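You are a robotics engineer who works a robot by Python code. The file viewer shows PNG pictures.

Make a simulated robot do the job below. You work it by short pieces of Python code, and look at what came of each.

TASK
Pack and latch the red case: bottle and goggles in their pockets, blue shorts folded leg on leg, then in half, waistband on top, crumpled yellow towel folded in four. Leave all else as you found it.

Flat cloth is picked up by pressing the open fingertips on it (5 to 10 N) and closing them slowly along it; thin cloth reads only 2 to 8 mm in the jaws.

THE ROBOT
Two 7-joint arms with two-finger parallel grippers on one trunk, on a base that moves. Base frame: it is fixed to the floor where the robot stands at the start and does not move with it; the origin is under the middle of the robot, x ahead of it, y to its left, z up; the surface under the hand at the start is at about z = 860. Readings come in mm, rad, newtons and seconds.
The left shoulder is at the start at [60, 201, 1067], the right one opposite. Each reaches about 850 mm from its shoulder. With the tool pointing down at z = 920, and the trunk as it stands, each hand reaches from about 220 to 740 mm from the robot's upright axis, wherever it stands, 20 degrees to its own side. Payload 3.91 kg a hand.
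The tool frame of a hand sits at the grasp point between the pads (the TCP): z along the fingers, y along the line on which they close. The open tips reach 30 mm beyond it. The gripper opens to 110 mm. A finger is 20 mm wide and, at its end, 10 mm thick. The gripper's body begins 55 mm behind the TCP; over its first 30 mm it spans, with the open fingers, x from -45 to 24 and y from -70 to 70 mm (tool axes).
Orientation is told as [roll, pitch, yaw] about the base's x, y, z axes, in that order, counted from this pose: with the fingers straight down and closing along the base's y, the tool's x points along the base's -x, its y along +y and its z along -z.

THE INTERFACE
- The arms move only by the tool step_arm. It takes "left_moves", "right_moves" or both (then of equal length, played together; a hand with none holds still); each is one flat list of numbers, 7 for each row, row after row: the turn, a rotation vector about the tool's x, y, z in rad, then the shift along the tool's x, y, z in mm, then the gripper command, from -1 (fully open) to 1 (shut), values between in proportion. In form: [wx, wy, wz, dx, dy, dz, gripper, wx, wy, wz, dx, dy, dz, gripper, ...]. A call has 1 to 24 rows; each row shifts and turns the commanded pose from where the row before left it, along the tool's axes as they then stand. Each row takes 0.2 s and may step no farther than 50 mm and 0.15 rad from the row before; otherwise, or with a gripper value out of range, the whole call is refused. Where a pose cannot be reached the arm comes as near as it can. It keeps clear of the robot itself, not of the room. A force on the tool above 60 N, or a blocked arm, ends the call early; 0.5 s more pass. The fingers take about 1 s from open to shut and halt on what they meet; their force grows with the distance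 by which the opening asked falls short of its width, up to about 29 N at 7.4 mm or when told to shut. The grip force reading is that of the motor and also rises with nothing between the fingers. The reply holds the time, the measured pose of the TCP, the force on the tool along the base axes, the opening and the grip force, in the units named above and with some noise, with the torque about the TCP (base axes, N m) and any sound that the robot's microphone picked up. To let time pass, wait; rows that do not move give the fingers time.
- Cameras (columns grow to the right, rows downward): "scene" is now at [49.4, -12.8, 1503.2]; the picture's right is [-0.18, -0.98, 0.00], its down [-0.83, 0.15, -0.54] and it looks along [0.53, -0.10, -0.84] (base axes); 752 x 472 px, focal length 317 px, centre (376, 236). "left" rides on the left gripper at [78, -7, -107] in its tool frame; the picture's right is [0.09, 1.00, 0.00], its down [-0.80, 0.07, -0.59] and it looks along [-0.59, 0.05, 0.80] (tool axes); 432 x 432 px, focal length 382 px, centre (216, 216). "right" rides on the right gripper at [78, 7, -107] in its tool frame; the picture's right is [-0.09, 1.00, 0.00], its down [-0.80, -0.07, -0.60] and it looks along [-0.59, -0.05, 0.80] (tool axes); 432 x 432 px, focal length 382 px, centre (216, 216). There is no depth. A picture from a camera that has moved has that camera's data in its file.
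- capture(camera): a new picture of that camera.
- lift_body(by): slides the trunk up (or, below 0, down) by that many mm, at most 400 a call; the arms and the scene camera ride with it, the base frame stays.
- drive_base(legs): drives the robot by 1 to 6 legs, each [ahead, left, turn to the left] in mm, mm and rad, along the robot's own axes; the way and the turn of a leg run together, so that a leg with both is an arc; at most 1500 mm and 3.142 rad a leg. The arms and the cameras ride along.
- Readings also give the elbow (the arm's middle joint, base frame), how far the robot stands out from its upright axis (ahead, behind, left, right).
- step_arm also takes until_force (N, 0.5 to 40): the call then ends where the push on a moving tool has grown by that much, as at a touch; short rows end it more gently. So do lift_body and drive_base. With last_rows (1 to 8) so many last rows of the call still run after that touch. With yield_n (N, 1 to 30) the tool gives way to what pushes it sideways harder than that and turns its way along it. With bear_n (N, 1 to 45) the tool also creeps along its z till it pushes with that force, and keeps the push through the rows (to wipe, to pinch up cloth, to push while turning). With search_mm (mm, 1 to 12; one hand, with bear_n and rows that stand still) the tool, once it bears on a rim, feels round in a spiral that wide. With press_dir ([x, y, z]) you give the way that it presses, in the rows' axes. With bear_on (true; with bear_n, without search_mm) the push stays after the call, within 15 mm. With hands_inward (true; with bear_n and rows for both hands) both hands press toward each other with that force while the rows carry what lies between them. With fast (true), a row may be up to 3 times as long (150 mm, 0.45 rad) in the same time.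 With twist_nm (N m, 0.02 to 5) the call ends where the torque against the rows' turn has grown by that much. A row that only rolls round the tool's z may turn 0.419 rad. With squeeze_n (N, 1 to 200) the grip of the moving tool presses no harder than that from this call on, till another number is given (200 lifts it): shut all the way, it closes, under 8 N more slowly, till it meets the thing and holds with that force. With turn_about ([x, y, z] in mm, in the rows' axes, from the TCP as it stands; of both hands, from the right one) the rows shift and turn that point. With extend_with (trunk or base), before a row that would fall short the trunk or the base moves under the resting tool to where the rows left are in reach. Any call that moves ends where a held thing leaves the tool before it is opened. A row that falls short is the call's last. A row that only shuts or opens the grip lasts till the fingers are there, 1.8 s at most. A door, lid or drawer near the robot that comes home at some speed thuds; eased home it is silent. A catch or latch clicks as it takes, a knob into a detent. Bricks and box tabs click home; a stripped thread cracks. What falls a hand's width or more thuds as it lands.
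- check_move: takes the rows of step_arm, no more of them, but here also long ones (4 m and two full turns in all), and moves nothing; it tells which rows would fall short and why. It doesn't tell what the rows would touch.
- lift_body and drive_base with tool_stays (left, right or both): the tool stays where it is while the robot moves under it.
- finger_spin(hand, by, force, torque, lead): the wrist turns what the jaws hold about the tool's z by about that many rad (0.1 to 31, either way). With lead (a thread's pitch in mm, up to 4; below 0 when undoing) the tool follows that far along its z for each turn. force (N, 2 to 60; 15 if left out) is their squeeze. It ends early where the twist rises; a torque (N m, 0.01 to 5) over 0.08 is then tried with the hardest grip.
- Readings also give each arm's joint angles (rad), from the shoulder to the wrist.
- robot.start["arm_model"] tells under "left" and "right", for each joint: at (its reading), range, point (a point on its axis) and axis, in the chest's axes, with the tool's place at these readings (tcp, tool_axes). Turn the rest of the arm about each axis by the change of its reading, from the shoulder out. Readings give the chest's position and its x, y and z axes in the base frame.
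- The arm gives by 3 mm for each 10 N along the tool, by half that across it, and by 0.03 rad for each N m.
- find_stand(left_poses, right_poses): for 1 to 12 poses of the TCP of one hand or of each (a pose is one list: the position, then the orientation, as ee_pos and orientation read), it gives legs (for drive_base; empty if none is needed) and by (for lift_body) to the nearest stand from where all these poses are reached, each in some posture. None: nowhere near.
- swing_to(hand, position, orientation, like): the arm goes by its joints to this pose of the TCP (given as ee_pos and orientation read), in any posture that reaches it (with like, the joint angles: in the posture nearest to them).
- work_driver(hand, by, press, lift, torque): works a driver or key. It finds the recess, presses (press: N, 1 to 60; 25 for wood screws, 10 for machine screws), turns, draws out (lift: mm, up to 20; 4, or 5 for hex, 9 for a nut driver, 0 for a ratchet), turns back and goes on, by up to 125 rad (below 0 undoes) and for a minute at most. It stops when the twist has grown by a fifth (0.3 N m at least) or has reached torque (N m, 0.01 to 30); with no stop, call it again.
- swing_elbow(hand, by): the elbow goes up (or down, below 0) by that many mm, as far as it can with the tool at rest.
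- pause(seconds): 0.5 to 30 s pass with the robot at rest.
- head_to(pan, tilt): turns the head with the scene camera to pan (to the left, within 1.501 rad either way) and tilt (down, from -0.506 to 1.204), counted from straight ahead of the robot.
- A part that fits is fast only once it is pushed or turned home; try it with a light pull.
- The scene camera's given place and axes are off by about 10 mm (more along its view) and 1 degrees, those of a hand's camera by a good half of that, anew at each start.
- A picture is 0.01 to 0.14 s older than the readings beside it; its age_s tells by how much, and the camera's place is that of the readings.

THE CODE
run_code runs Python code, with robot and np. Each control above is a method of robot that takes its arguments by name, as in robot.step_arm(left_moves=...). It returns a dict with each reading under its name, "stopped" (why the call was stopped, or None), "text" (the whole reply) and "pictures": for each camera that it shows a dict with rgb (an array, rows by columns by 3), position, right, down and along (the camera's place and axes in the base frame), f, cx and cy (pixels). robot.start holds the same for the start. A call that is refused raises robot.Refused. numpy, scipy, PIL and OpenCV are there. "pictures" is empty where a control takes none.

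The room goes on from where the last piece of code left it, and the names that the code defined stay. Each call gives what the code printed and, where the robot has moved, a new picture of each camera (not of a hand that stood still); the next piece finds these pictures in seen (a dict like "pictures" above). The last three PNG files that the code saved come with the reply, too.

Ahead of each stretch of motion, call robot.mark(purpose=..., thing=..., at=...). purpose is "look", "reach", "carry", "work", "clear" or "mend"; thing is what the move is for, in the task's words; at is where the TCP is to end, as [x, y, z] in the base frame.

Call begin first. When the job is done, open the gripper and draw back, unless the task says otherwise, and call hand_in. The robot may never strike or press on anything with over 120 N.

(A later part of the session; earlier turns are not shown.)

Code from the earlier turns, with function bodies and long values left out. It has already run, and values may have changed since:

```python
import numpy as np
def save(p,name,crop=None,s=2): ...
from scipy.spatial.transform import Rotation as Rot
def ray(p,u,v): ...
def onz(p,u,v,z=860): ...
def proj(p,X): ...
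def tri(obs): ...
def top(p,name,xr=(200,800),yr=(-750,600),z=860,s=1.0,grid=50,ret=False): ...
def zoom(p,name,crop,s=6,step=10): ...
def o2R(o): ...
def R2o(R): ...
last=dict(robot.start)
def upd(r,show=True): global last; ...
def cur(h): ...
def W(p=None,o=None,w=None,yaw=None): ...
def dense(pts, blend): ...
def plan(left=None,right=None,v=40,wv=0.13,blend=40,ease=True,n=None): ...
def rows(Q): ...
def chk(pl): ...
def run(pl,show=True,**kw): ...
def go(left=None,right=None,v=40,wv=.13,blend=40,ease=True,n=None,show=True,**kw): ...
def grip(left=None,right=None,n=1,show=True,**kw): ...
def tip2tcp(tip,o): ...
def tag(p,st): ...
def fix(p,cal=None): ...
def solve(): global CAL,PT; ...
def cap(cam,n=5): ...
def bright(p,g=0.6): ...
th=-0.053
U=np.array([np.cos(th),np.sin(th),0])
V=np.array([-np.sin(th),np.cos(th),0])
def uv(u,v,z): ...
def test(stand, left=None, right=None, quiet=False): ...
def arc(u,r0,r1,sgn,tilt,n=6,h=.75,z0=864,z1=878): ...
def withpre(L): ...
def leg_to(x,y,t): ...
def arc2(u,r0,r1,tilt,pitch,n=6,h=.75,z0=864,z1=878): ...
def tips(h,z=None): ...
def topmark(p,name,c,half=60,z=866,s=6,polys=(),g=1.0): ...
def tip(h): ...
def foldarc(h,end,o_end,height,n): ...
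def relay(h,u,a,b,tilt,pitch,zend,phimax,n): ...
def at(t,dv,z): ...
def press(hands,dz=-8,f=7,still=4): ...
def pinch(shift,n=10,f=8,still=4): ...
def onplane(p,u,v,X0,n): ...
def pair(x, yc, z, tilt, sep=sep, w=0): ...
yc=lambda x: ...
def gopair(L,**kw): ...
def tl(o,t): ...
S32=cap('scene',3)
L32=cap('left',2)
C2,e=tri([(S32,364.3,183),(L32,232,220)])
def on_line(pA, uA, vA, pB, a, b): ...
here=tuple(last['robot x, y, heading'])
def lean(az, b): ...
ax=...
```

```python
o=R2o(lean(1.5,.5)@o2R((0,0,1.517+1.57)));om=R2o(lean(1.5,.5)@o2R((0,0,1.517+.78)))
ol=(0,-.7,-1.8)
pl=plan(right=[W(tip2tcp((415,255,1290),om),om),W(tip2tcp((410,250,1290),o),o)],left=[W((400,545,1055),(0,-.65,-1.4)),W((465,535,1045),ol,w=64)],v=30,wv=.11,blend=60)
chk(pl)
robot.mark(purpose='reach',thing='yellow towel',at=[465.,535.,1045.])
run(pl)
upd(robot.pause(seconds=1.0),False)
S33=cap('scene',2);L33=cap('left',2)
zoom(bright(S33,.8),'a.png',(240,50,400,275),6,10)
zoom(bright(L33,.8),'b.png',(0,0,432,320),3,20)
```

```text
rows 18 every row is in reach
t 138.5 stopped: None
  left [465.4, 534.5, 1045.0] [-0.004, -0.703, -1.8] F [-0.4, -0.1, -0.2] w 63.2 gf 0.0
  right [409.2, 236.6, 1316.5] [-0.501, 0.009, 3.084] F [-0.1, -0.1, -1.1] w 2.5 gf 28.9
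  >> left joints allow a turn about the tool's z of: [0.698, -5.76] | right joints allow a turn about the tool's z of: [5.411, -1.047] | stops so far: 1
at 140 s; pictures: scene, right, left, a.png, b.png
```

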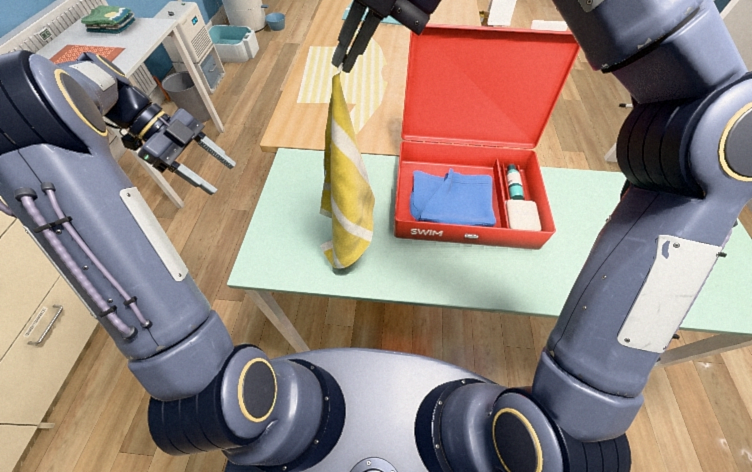

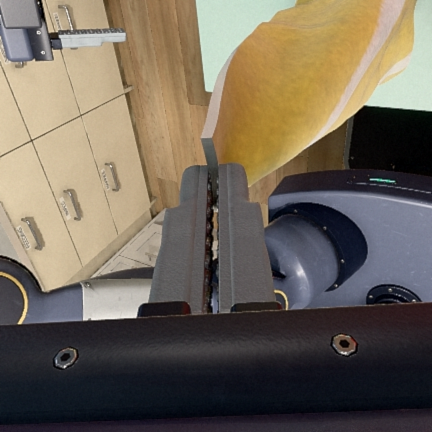

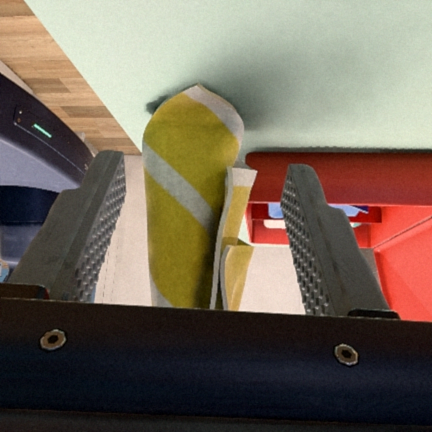

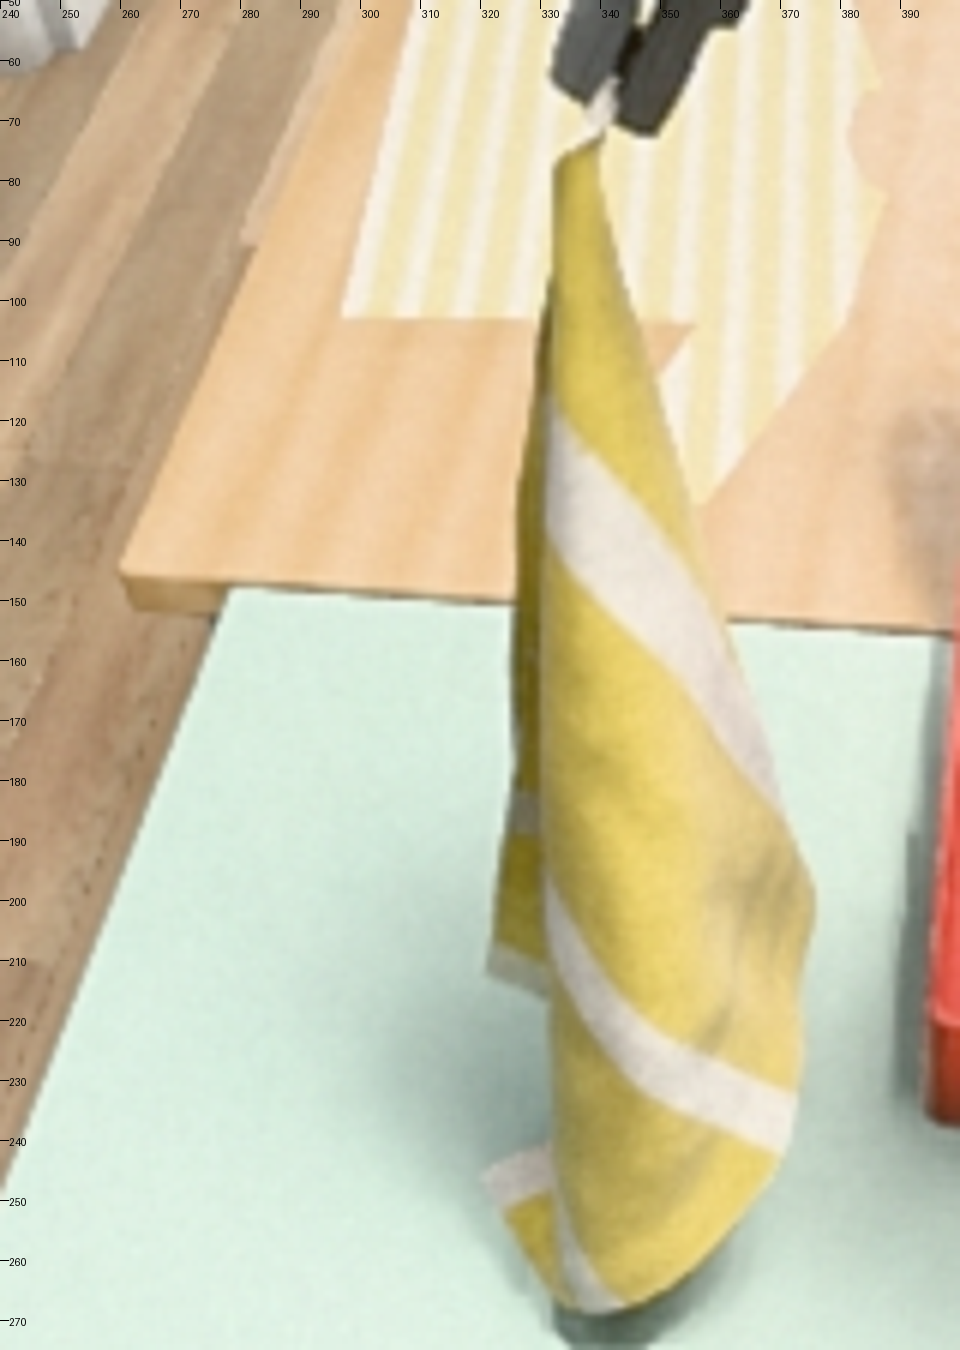

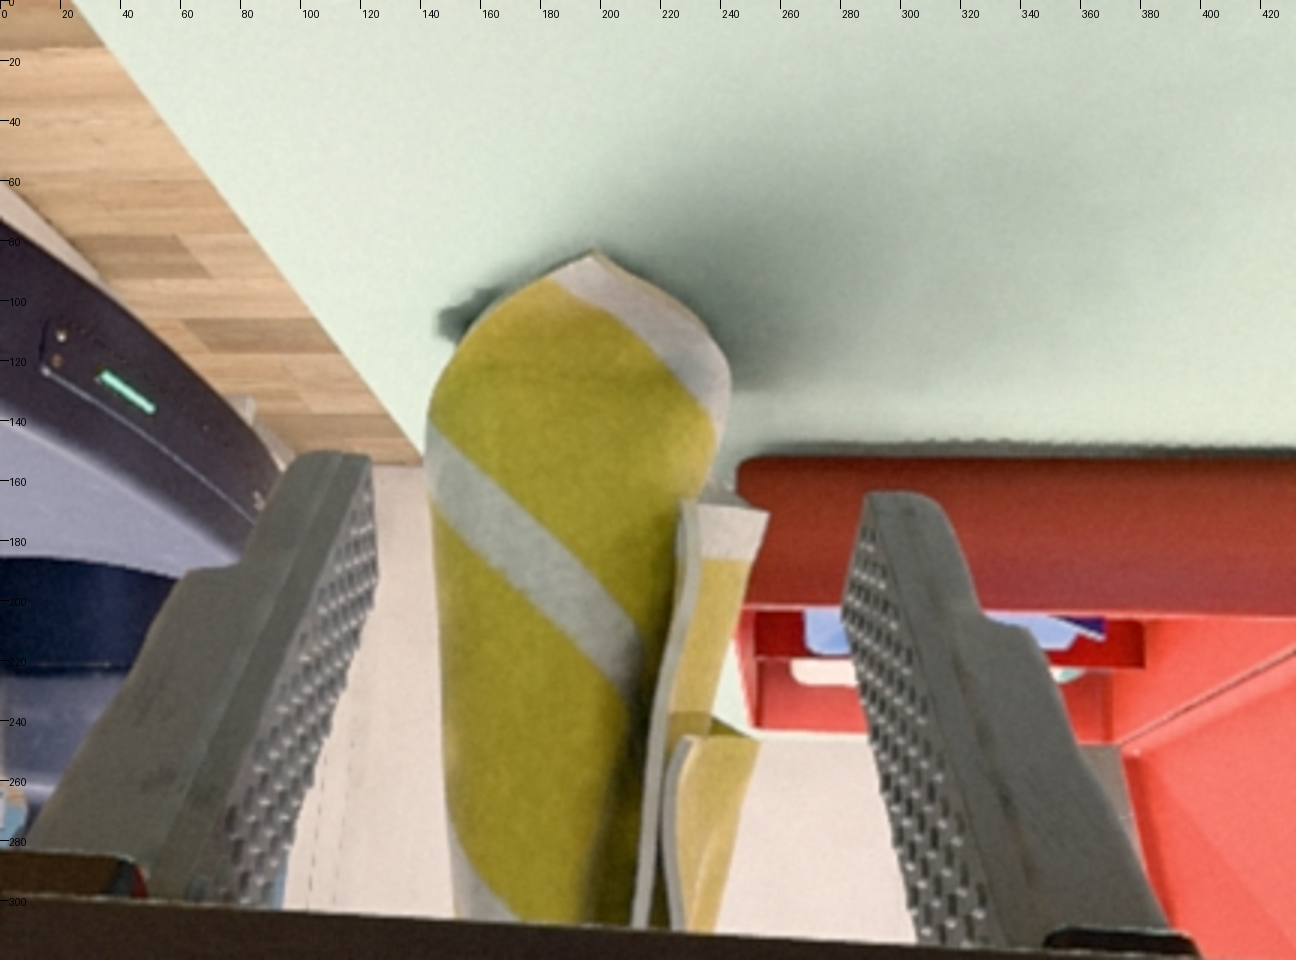

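```python
S33=cap('scene',2);L33=cap('left',2);R33=cap('right',1)
zoom(bright(S33,.8),'a.png',(305,165,345,255),12,10)
zoom(bright(L33,.8),'b.png',(190,140,290,310),6,10)
C2,e=tri([(S33,321,212),(L33,228,167)]);print(C2,e,np.linalg.norm(C2-tip('right')))
for u,v in [(228,190),(220,236),(214,290)]: print('right edge',on_line(L33,u,v,S33,(321,212),(325,182)).round(0))
for u,v in [(242,169),(256,171)]: print('far edge',on_line(L33,u,v,S33,(321,212),(331.5,216.5)).round(0))
print('C3',tri([(S33,320,245),(L33,198.5,84)]))
```

```text
[442.176 327.301 949.852] [array([-0.3,  0.9]), array([1.8, 1.3])] 350.1765463142342
right edge [441. 323. 969.]
right edge [ 434.  313. 1012.]
right edge [ 430.  302. 1061.]
far edge [464. 417. 983.]
far edge [ 479.  489. 1011.]
C3 (array([409.295, 336.354, 867.08 ]), [array([-0.2,  0.4]), array([1. , 0.6])])
at 140 s; pictures: a.png, b.png
```

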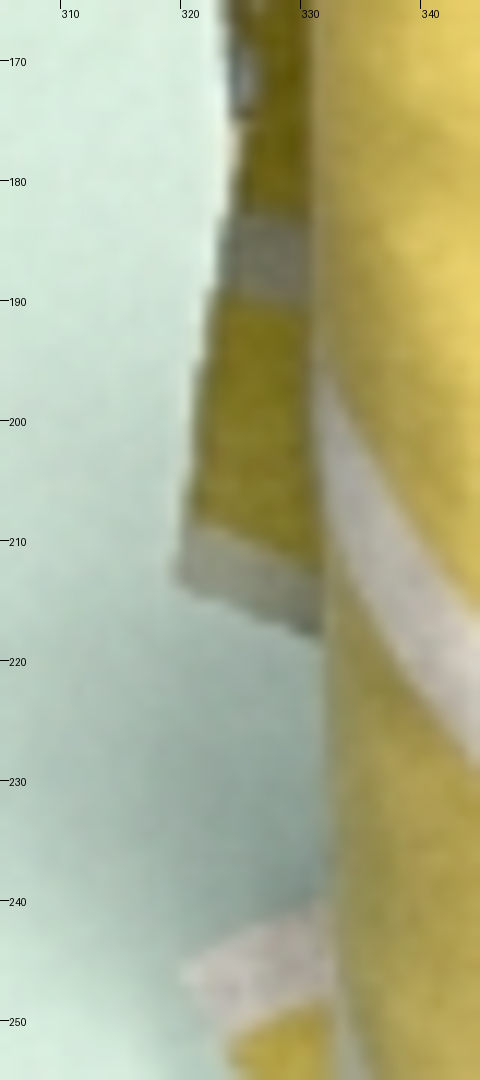

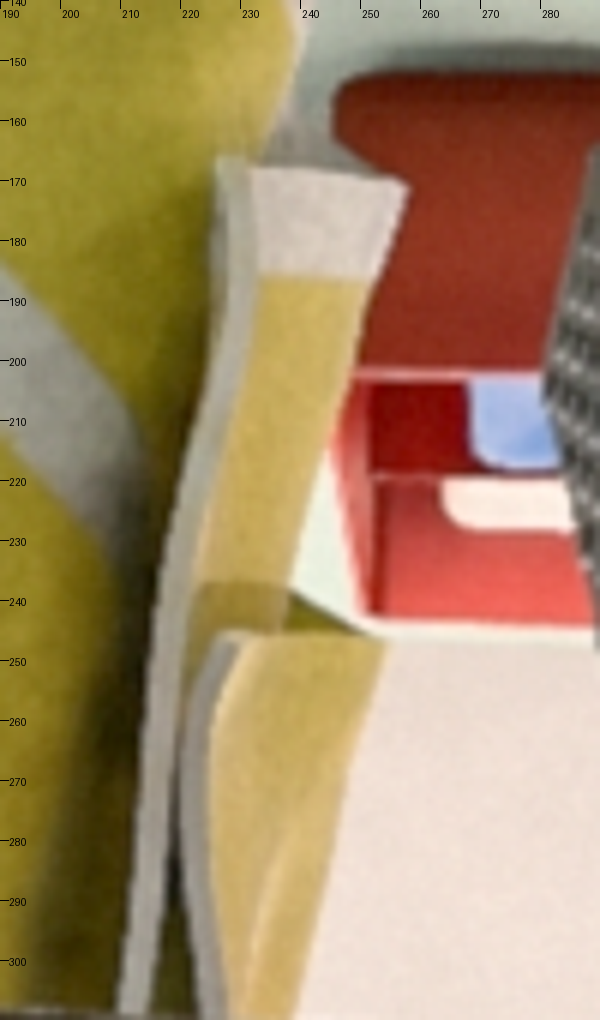

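```python
ol=(0,-1.1,-1.57);d=o2R(ol)[:,2]
tg=np.array([442.5,301,956.]);g=tip2tcp(tg,ol)
pl=plan(left=[W(g-130*d,ol,w=40),W(g-70*d)],v=26,blend=40)
chk(pl)
test(here,[(g-70*d,ol,40),(g,ol,40)])
```

```text
rows 8 every row is in reach
(-5.1, 182.9, -0.058) every row is in reach
at 140 s; pictures: scene
```

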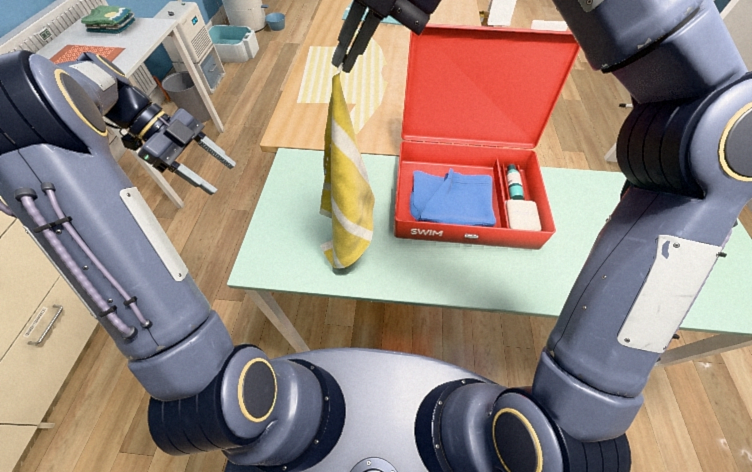

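```python
robot.mark(purpose='reach',thing='yellow towel',at=[float(x) for x in g-70*d])
run(pl)
S34=cap('scene',2);L34=cap('left',2)
zoom(bright(S34,.8),'a.png',(260,160,380,280),8,10)
zoom(bright(L34,.8),'b.png',(60,40,380,320),3.6,20)
print(proj(L34,C2),proj(S34,C2))
```

```text
t 142.1 stopped: None
  left [442.4, 389.2, 1001.0] [0.0, -1.101, -1.571] F [0.2, -0.4, -0.2] w 41.0 gf 0.1
  right [409.4, 236.2, 1316.5] [-0.501, 0.007, 3.082] F [0.0, -0.1, -1.1] w 2.5 gf 29.1
  >> left joints allow a turn about the tool's z of: [0.524, -5.76] | stops so far: 1
[211.026  91.223] [320.592 212.834]
at 142 s; pictures: scene, left, a.png, b.png
```

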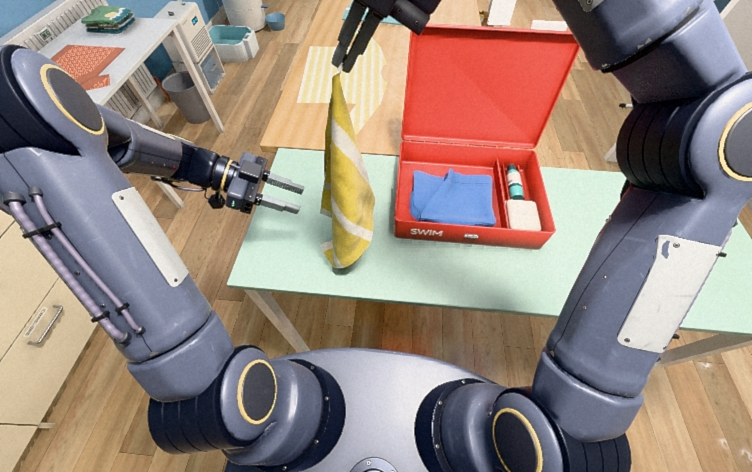

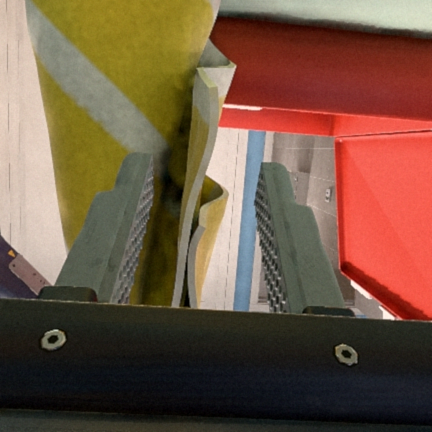

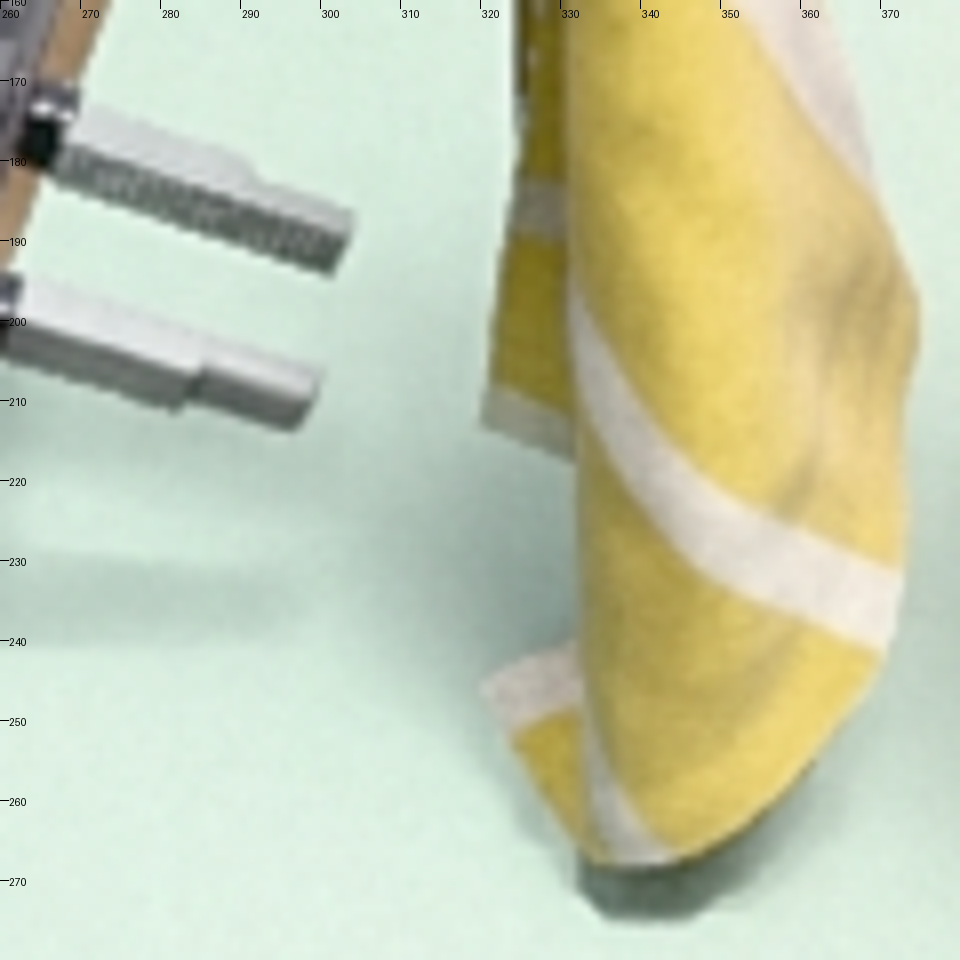

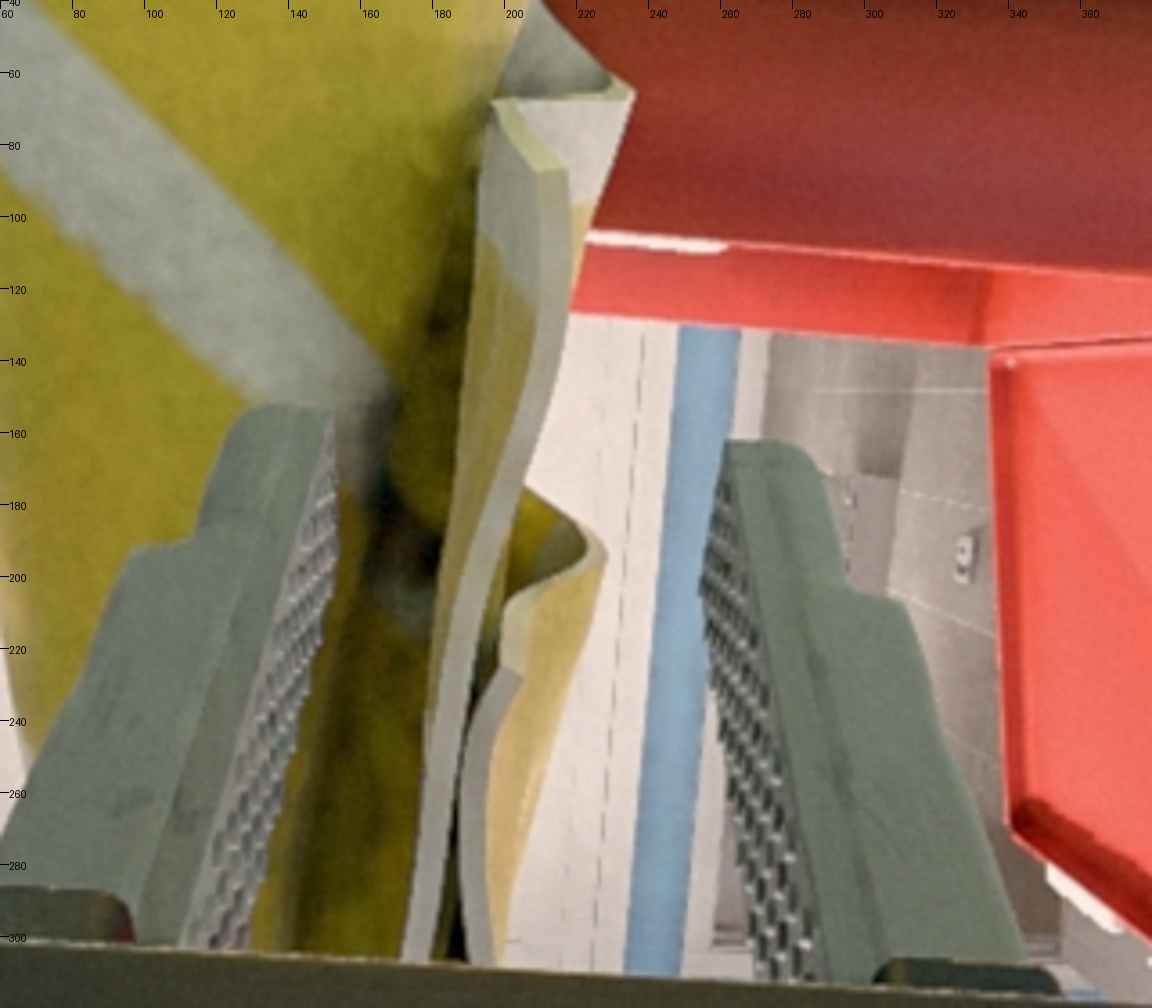

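```python
C2,e=tri([(S34,320,213.3),(L34,213,87),(L33,229,166)]);print(C2,e)
tg=C2+np.array([-1.5,-27,7]);g=tip2tcp(tg,ol)
robot.mark(purpose='reach',thing='yellow towel',at=[float(x) for x in g])
go(left=[W(g,ol,w=36)],v=18,show=False)
grip(left=0,squeeze_n=200)
S35=cap('scene',2);L35=cap('left',2)
zoom(bright(S35,.8),'a.png',(260,160,380,280),8,10)
zoom(bright(L35,.8),'b.png',(60,40,380,320),3.6,20)
```

```text
[442.227 328.925 948.094] [array([-0., -0.]), array([-1.5, -0.1]), array([ 0.7, -0.1])]
t 144.9 stopped: None
  left [440.5, 329.4, 968.8] [-0.005, -1.103, -1.567] F [0.1, -0.1, -0.5] w 2.9 gf 29.3
  right [409.4, 236.0, 1316.5] [-0.501, 0.007, 3.082] F [-0.3, 0.0, -1.2] w 2.5 gf 29.3
  >> left joints allow a turn about the tool's z of: [0.524, -5.76] | stops so far: 1
at 145 s; pictures: scene, left, a.png, b.png
```

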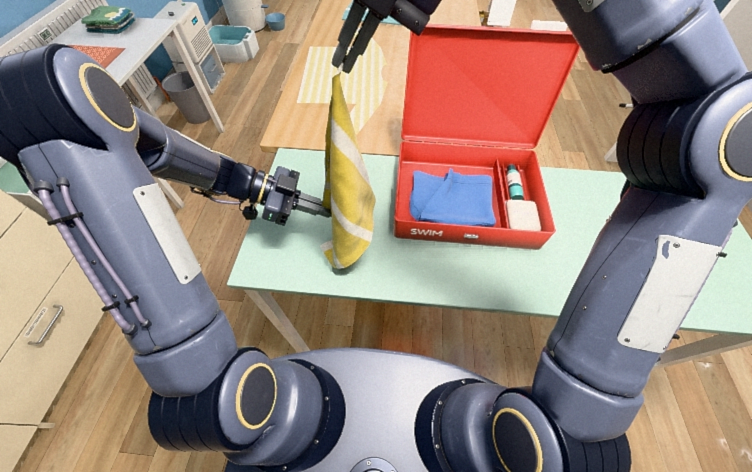

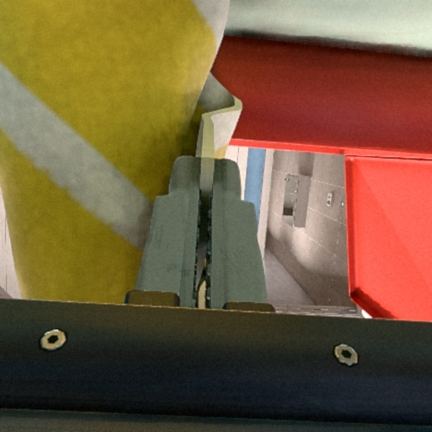

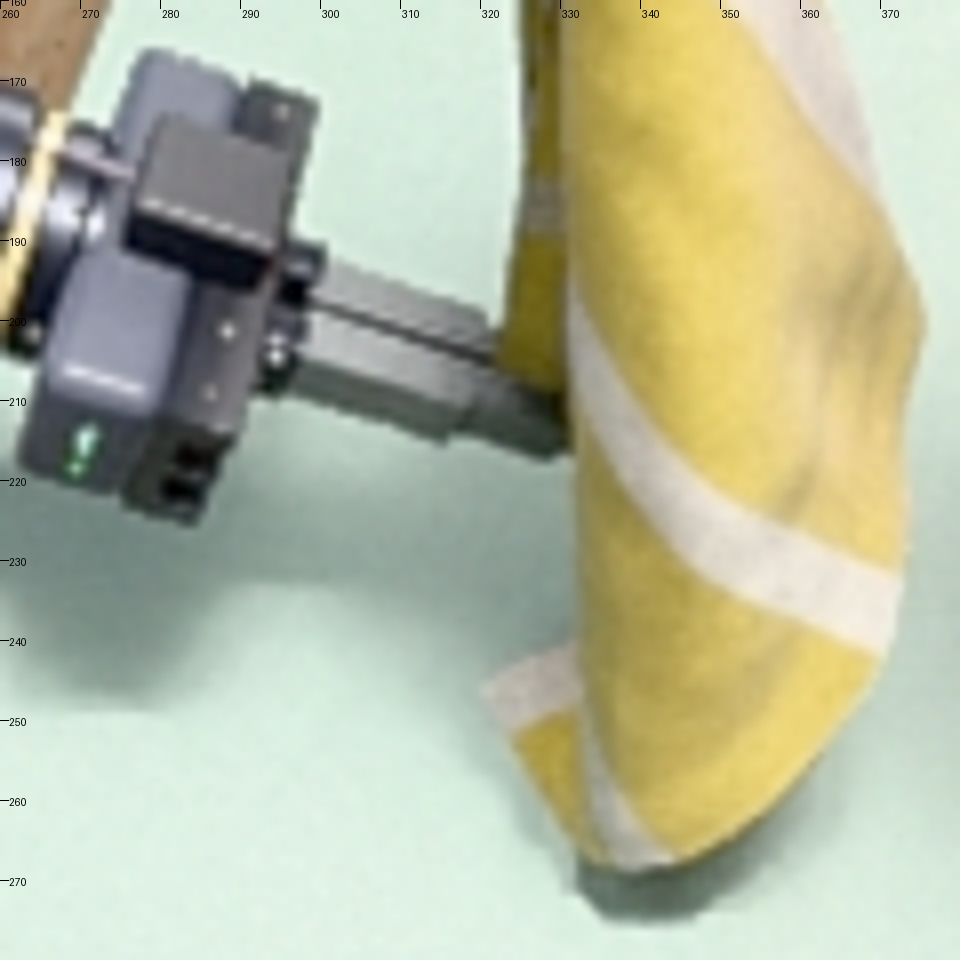

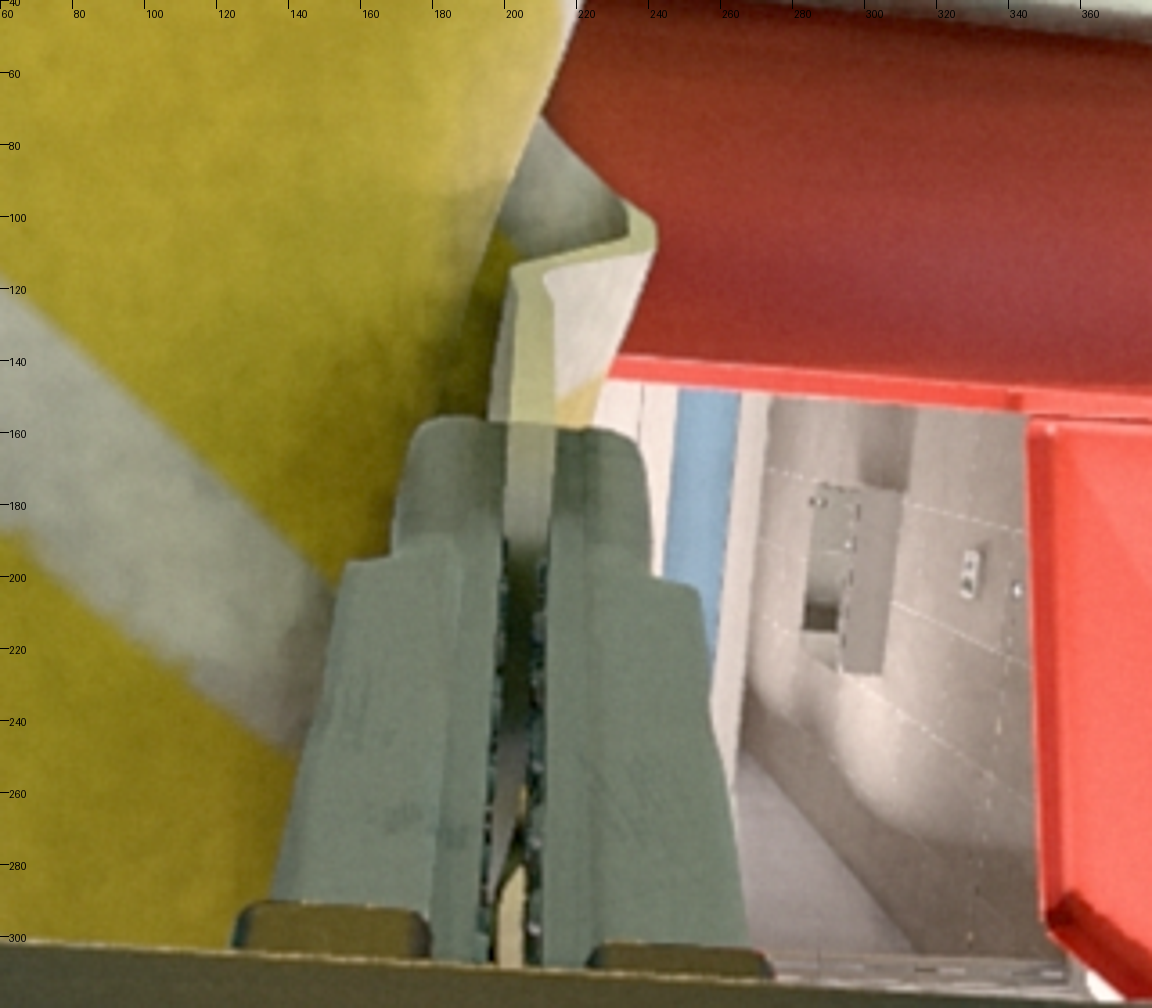

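```python
def tl(o,t): return tuple(R2o(Rot.from_rotvec(-t*V).as_matrix()@o2R(o)))
oL=(0,-.1,th-np.pi/2);oR=(0,-.1,th+np.pi/2)
def duo(x,y,z,t,sep):
    m=np.array([x,y,z],float)
    return [(tip2tcp(m+s*sep/2*V,tl(o,t)),tl(o,t)) for s,o in ((1,oL),(-1,oR))]
E=duo(400,360,1185,.35,328)
om=R2o(lean(1.1,.45)@o2R((0,0,1.517+.75)));olm=(0.15,-.65,-1.62)
pl=plan(left=[W(tip2tcp((428,450,1035),olm),olm),W(*E[0])],right=[W(tip2tcp((400,222,1255),om),om),W(*E[1])],v=24,wv=.11,blend=200)
T=lambda Q:np.array([q[:3]+30*o2R(q[3:6])[:,2] for q in Q])
print(np.linalg.norm(T(pl['left'])-T(pl['right']),axis=1).round(0));chk(pl)
```

```text
[340. 335. 326. 318. 310. 304. 299. 295. 292. 291. 292. 294. 299. 306. 315. 323. 328.]
rows 16 every row is in reach
at 145 s; pictures: scene
```

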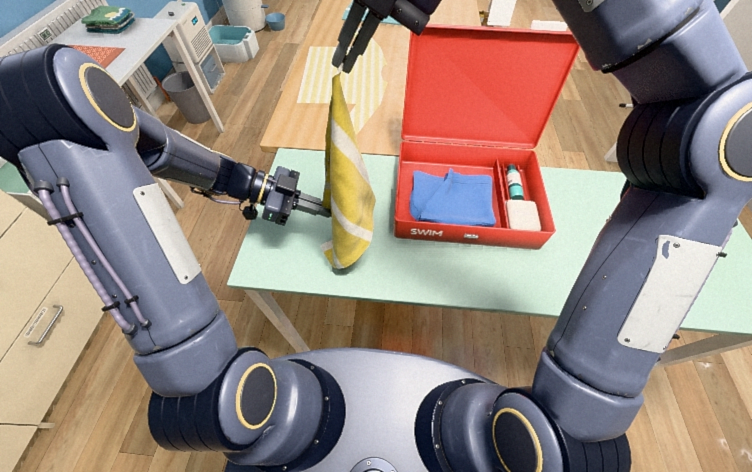

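```python
robot.mark(purpose='work',thing='yellow towel',at=[float(x) for x in E[0][0]])
run(pl)
upd(robot.pause(seconds=.8),False)
S36=cap('scene',2);L36=cap('left',1);R36=cap('right',1)
zoom(bright(S36,.8),'a.png',(120,80,420,290),4.5,20)
print(tip('left'),tip('right'))
```

```text
t 148.6 stopped: None
  left [397.7, 527.1, 1213.6] [0.354, -0.089, -1.656] F [-0.1, -0.1, -0.9] w 2.9 gf 29.8
  right [381.4, 193.8, 1212.7] [-0.358, -0.086, 1.557] F [0.0, 0.7, -1.0] w 2.5 gf 28.7
  >> left joints allow a turn about the tool's z of: [1.222, -4.887] | right joints allow a turn about the tool's z of: [3.665, -2.793] | stops so far: 1
[ 407.544  523.467 1185.177] [ 391.84   196.417 1184.708]
at 150 s; pictures: scene, right, left, a.png
```

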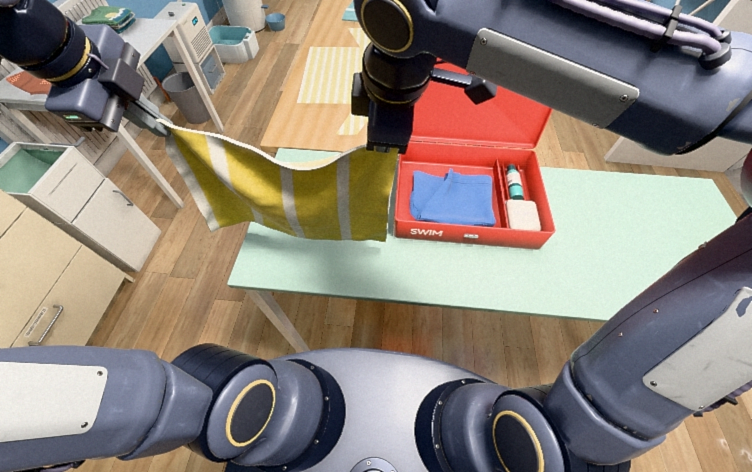

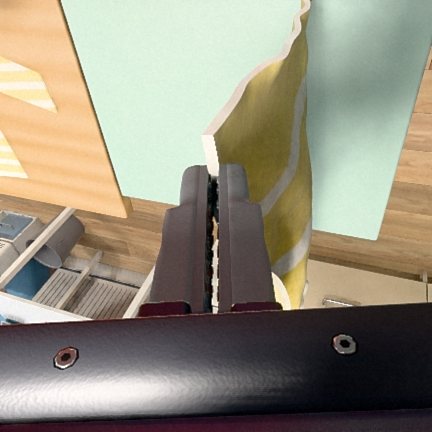

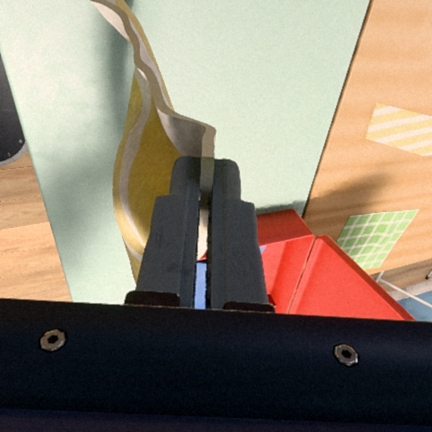

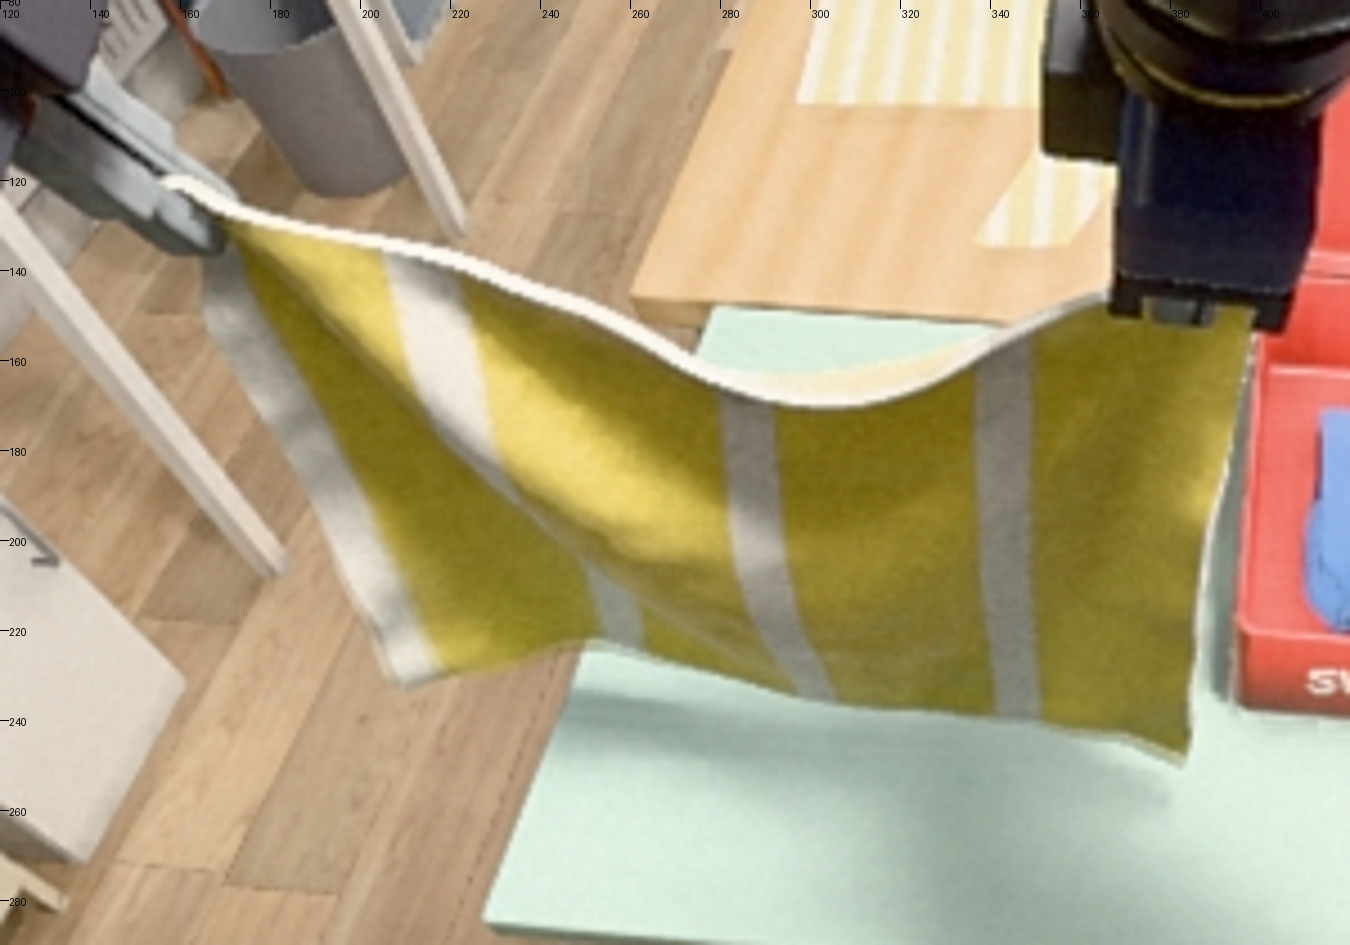

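```python
mid=(tip('left')+tip('right'))/2
for dx in (-10,-25,-40):
    print(dx,[onplane(S36,u,v,mid+dx*U,U).round(0) for u,v in [(207,232),(257,223),(300,235),(346,239),(384,250)]])
print('top',[onplane(S36,u,v,mid,U).round(0) for u,v in [(156,120),(213,136),(286,166),(343,155),(398,148)]])
print('C4',tri([(S36,384,250),(R36,309,3)]))
print('left edge of table',[onz(S36,u,v,860).round(0) for u,v in [(227.5,283),(250,222),(278,148)]],'case',[onz(S36,u,v,860).round(0) for u,v in [(395,237)]])
```

```text
-10 [array([401., 578., 917.]), array([394., 449., 970.]), array([390., 366., 939.]), array([385., 267., 939.]), array([380., 186., 907.])]
-25 [array([385., 561., 942.]), array([379., 438., 993.]), array([375., 358., 963.]), array([370., 264., 963.]), array([365., 187., 932.])]
-40 [array([369., 545., 968.]), array([ 363.,  427., 1016.]), array([359., 351., 987.]), array([354., 261., 987.]), array([350., 187., 958.])]
top [array([ 409.,  528., 1204.]), array([ 405.,  452., 1182.]), array([ 399.,  353., 1131.]), array([ 394.,  257., 1163.]), array([ 390.,  175., 1185.])]
C4 (array([401.032, 193.398, 881.379]), [array([-3.1, -2.3]), array([ 5.1, -9.3])])
left edge of table [array([307., 526., 860.]), array([472., 520., 860.]), array([739., 507., 860.])] case [array([445., 161., 860.])]
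at 150 s; pictures: none, as the robot has not moved
```

```python
ym=lambda x: 368-(x-400)*0.053
def duopath(L,sep=342,**kw):
    D_=[duo(x,ym(x),z,t,sep) for x,z,t in L]
    return plan(left=[W(*d_[0]) for d_ in D_],right=[W(*d_[1]) for d_ in D_],**kw)
pl=duopath([(385,1160,.25),(392,1132,.15),(430,1122,.1),(500,1090,.05),(570,1030,.05),(618,972,.1)],v=17,wv=.06,blend=25)
chk(pl)
D2=[duo(x,ym(x),z,t,342) for x,z,t in [(618,972,.1),(560,985,.3),(490,950,.5),(440,888,.65)]]
test(here,[(d_[0][0],d_[0][1],0) for d_ in D2],[(d_[1][0],d_[1][1],0) for d_ in D2])
```

```text
rows 22 every row is in reach
(-5.1, 182.9, -0.058) every row is in reach
at 153 s; pictures: scene
```

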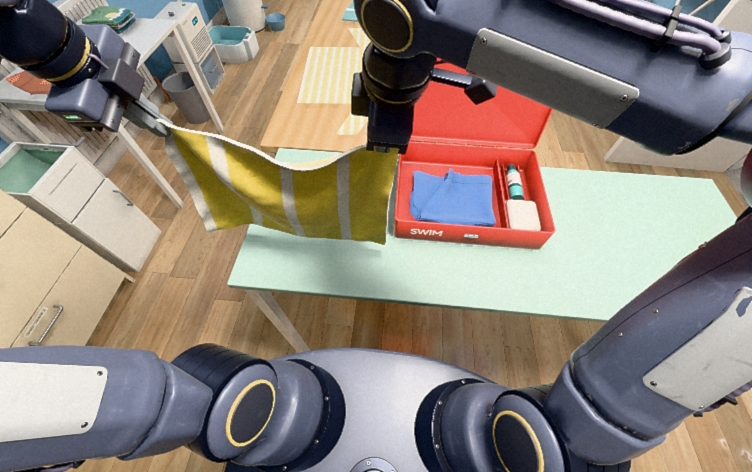

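```python
robot.mark(purpose='work',thing='yellow towel',at=[float(x) for x in pl['left'][-1,:3]])
run(pl)
S37=cap('scene',3);L37=cap('left',2);R37=cap('right',2)
zoom(bright(S37,.8),'a.png',(180,110,430,290),5.4,20)
top(S37,'b.png',xr=(300,700),yr=(130,620),z=864,s=2.4,grid=20)
```

```text
t 157.3 stopped: None
  left [624.8, 530.1, 1002.1] [0.1, -0.101, -1.635] F [-0.3, 0.0, -0.6] w 2.9 gf 28.9
  right [605.3, 182.8, 1001.2] [-0.094, -0.106, 1.527] F [-0.4, -0.2, -1.1] w 2.5 gf 28.9
  >> left joints allow a turn about the tool's z of: [1.222, -5.236] | right joints allow a turn about the tool's z of: [4.189, -2.269] | stops so far: 1
at 158 s; pictures: scene, right, left, a.png, b.png
```

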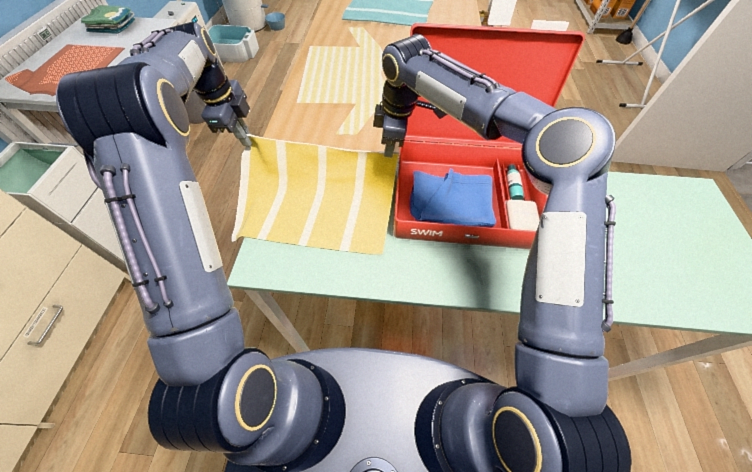

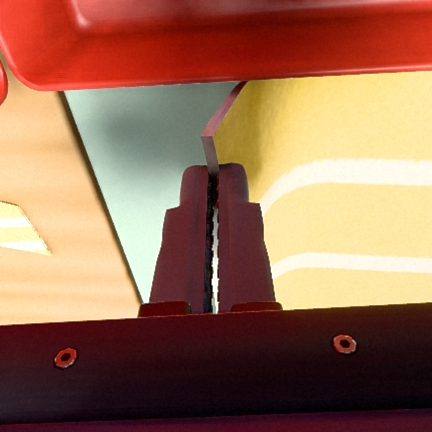

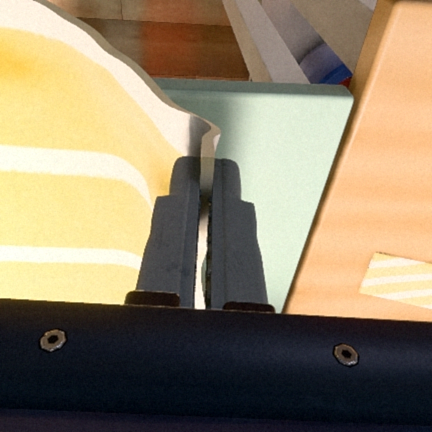

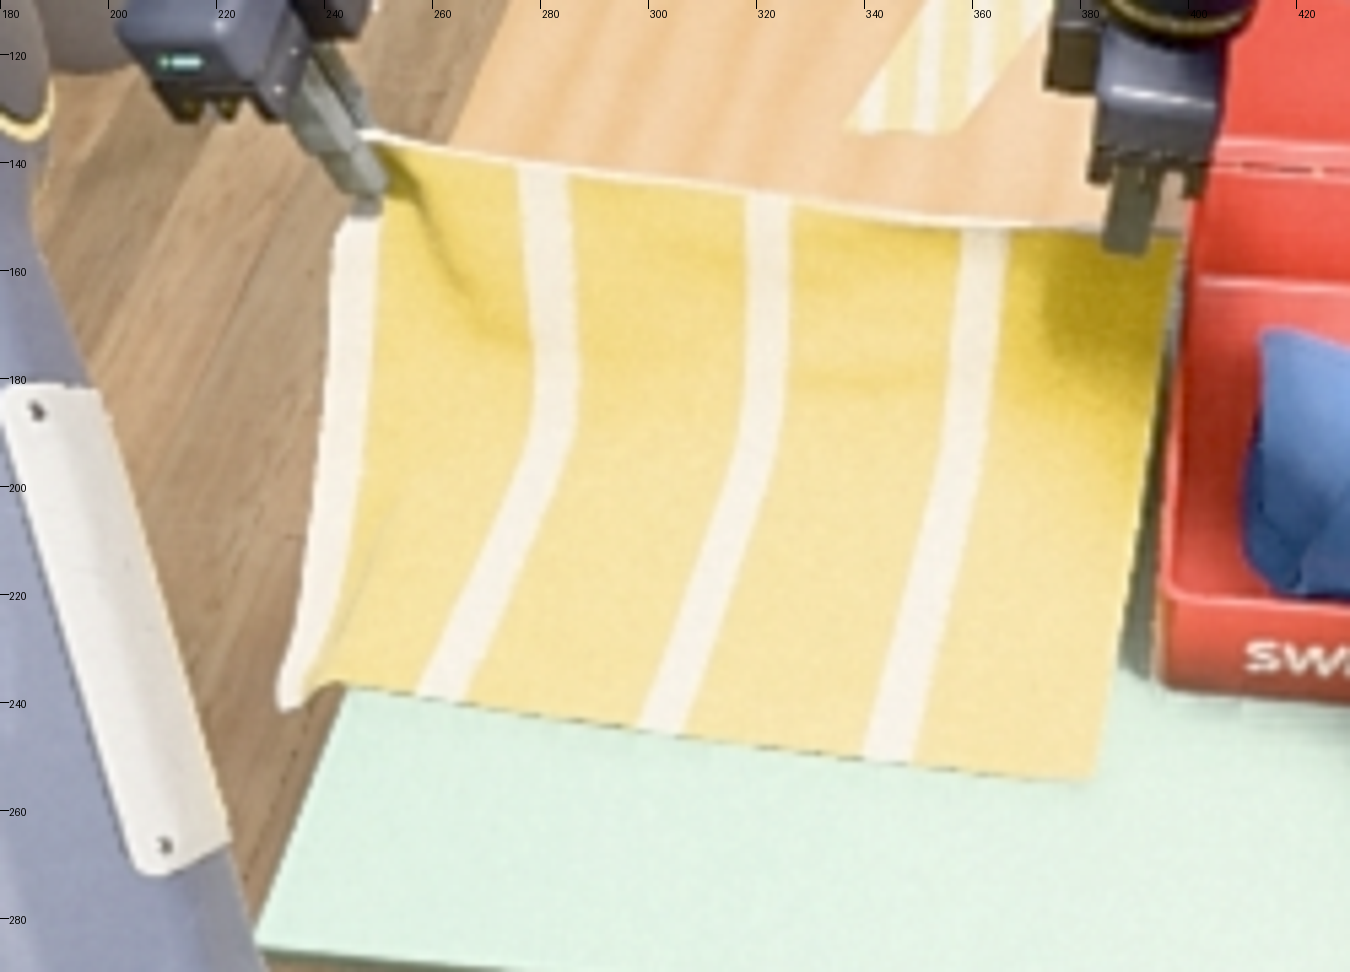

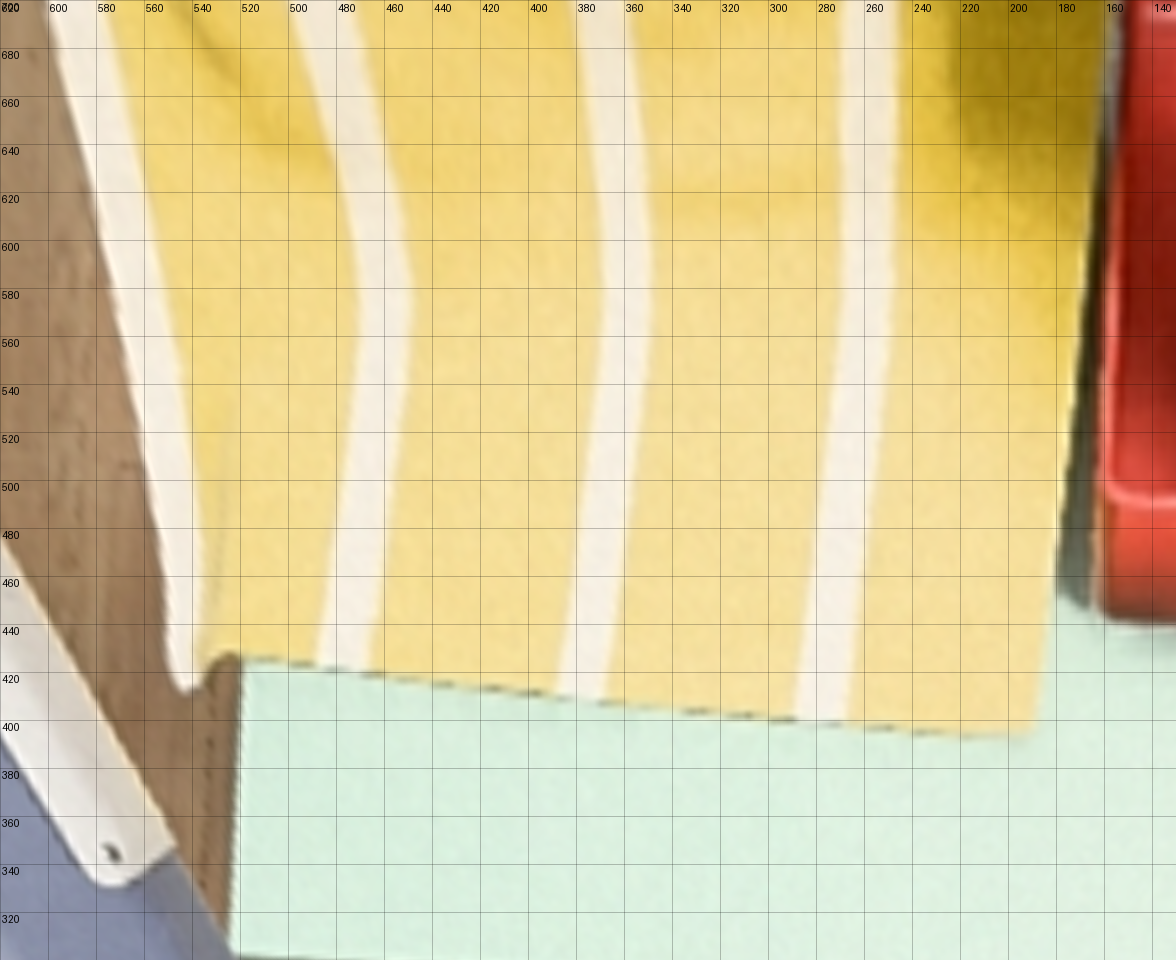

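```python
print('top',[onplane(S37,u,v,(tip('left')+tip('right'))/2,U).round(0) for u,v in [(398.5,153),(366.5,152),(358,151.5),(326.5,147),(318,146),(285,141),(276,140),(247,134)]])
def duo2(x,y,z,t,yaw,sep=342):
    Vv=np.array([-np.sin(yaw),np.cos(yaw),0]);T_=Rot.from_rotvec(-t*Vv).as_matrix();m=np.array([x,y,z],float);out=[]
    for s in (1,-1):
        o=tuple(R2o(T_@o2R((0,-.1,yaw-s*np.pi/2))));out.append((tip2tcp(m+s*sep/2*Vv,o),o))
    return out
D_=[duo2(*a) for a in [(562,366,978,.3,-.08),(492,373,948,.5,-.1),(441,379,893,.65,-.103)]]
pl=plan(left=[W(*d_[0]) for d_ in D_],right=[W(*d_[1]) for d_ in D_],v=15,wv=.06,blend=30)
chk(pl)
robot.mark(purpose='work',thing='yellow towel',at=[float(x) for x in pl['left'][-1,:3]])
run(pl)
S38=cap('scene',3);L38=cap('left',2);R38=cap('right',2)
top(S38,'a.png',xr=(300,700),yr=(130,620),z=868,s=2.4,grid=20)
zoom(bright(L38,.8),'b.png',(0,0,432,320),3,20)
zoom(bright(R38,.8),'c.png',(0,0,432,320),3,20)
```

```text
top [array([608., 161., 977.]), array([612., 237., 973.]), array([613., 258., 973.]), array([617., 333., 979.]), array([618., 354., 981.]), array([622., 432., 989.]), array([623., 453., 990.]), array([ 627.,  520., 1001.])]
rows 17 every row is in reach
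t 162.0 stopped: None
  left [440.5, 553.4, 915.9] [0.655, -0.077, -1.735] F [0.1, -0.6, -0.7] w 2.9 gf 28.8
  right [405.1, 208.3, 915.7] [-0.658, -0.08, 1.525] F [0.5, 0.9, -1.3] w 2.5 gf 29.3
  >> left joints allow a turn about the tool's z of: [1.745, -6.283] | right joints allow a turn about the tool's z of: [2.443, -3.84] | stops so far: 1
at 162 s; pictures: scene, right, left, a.png, b.png, c.png
```

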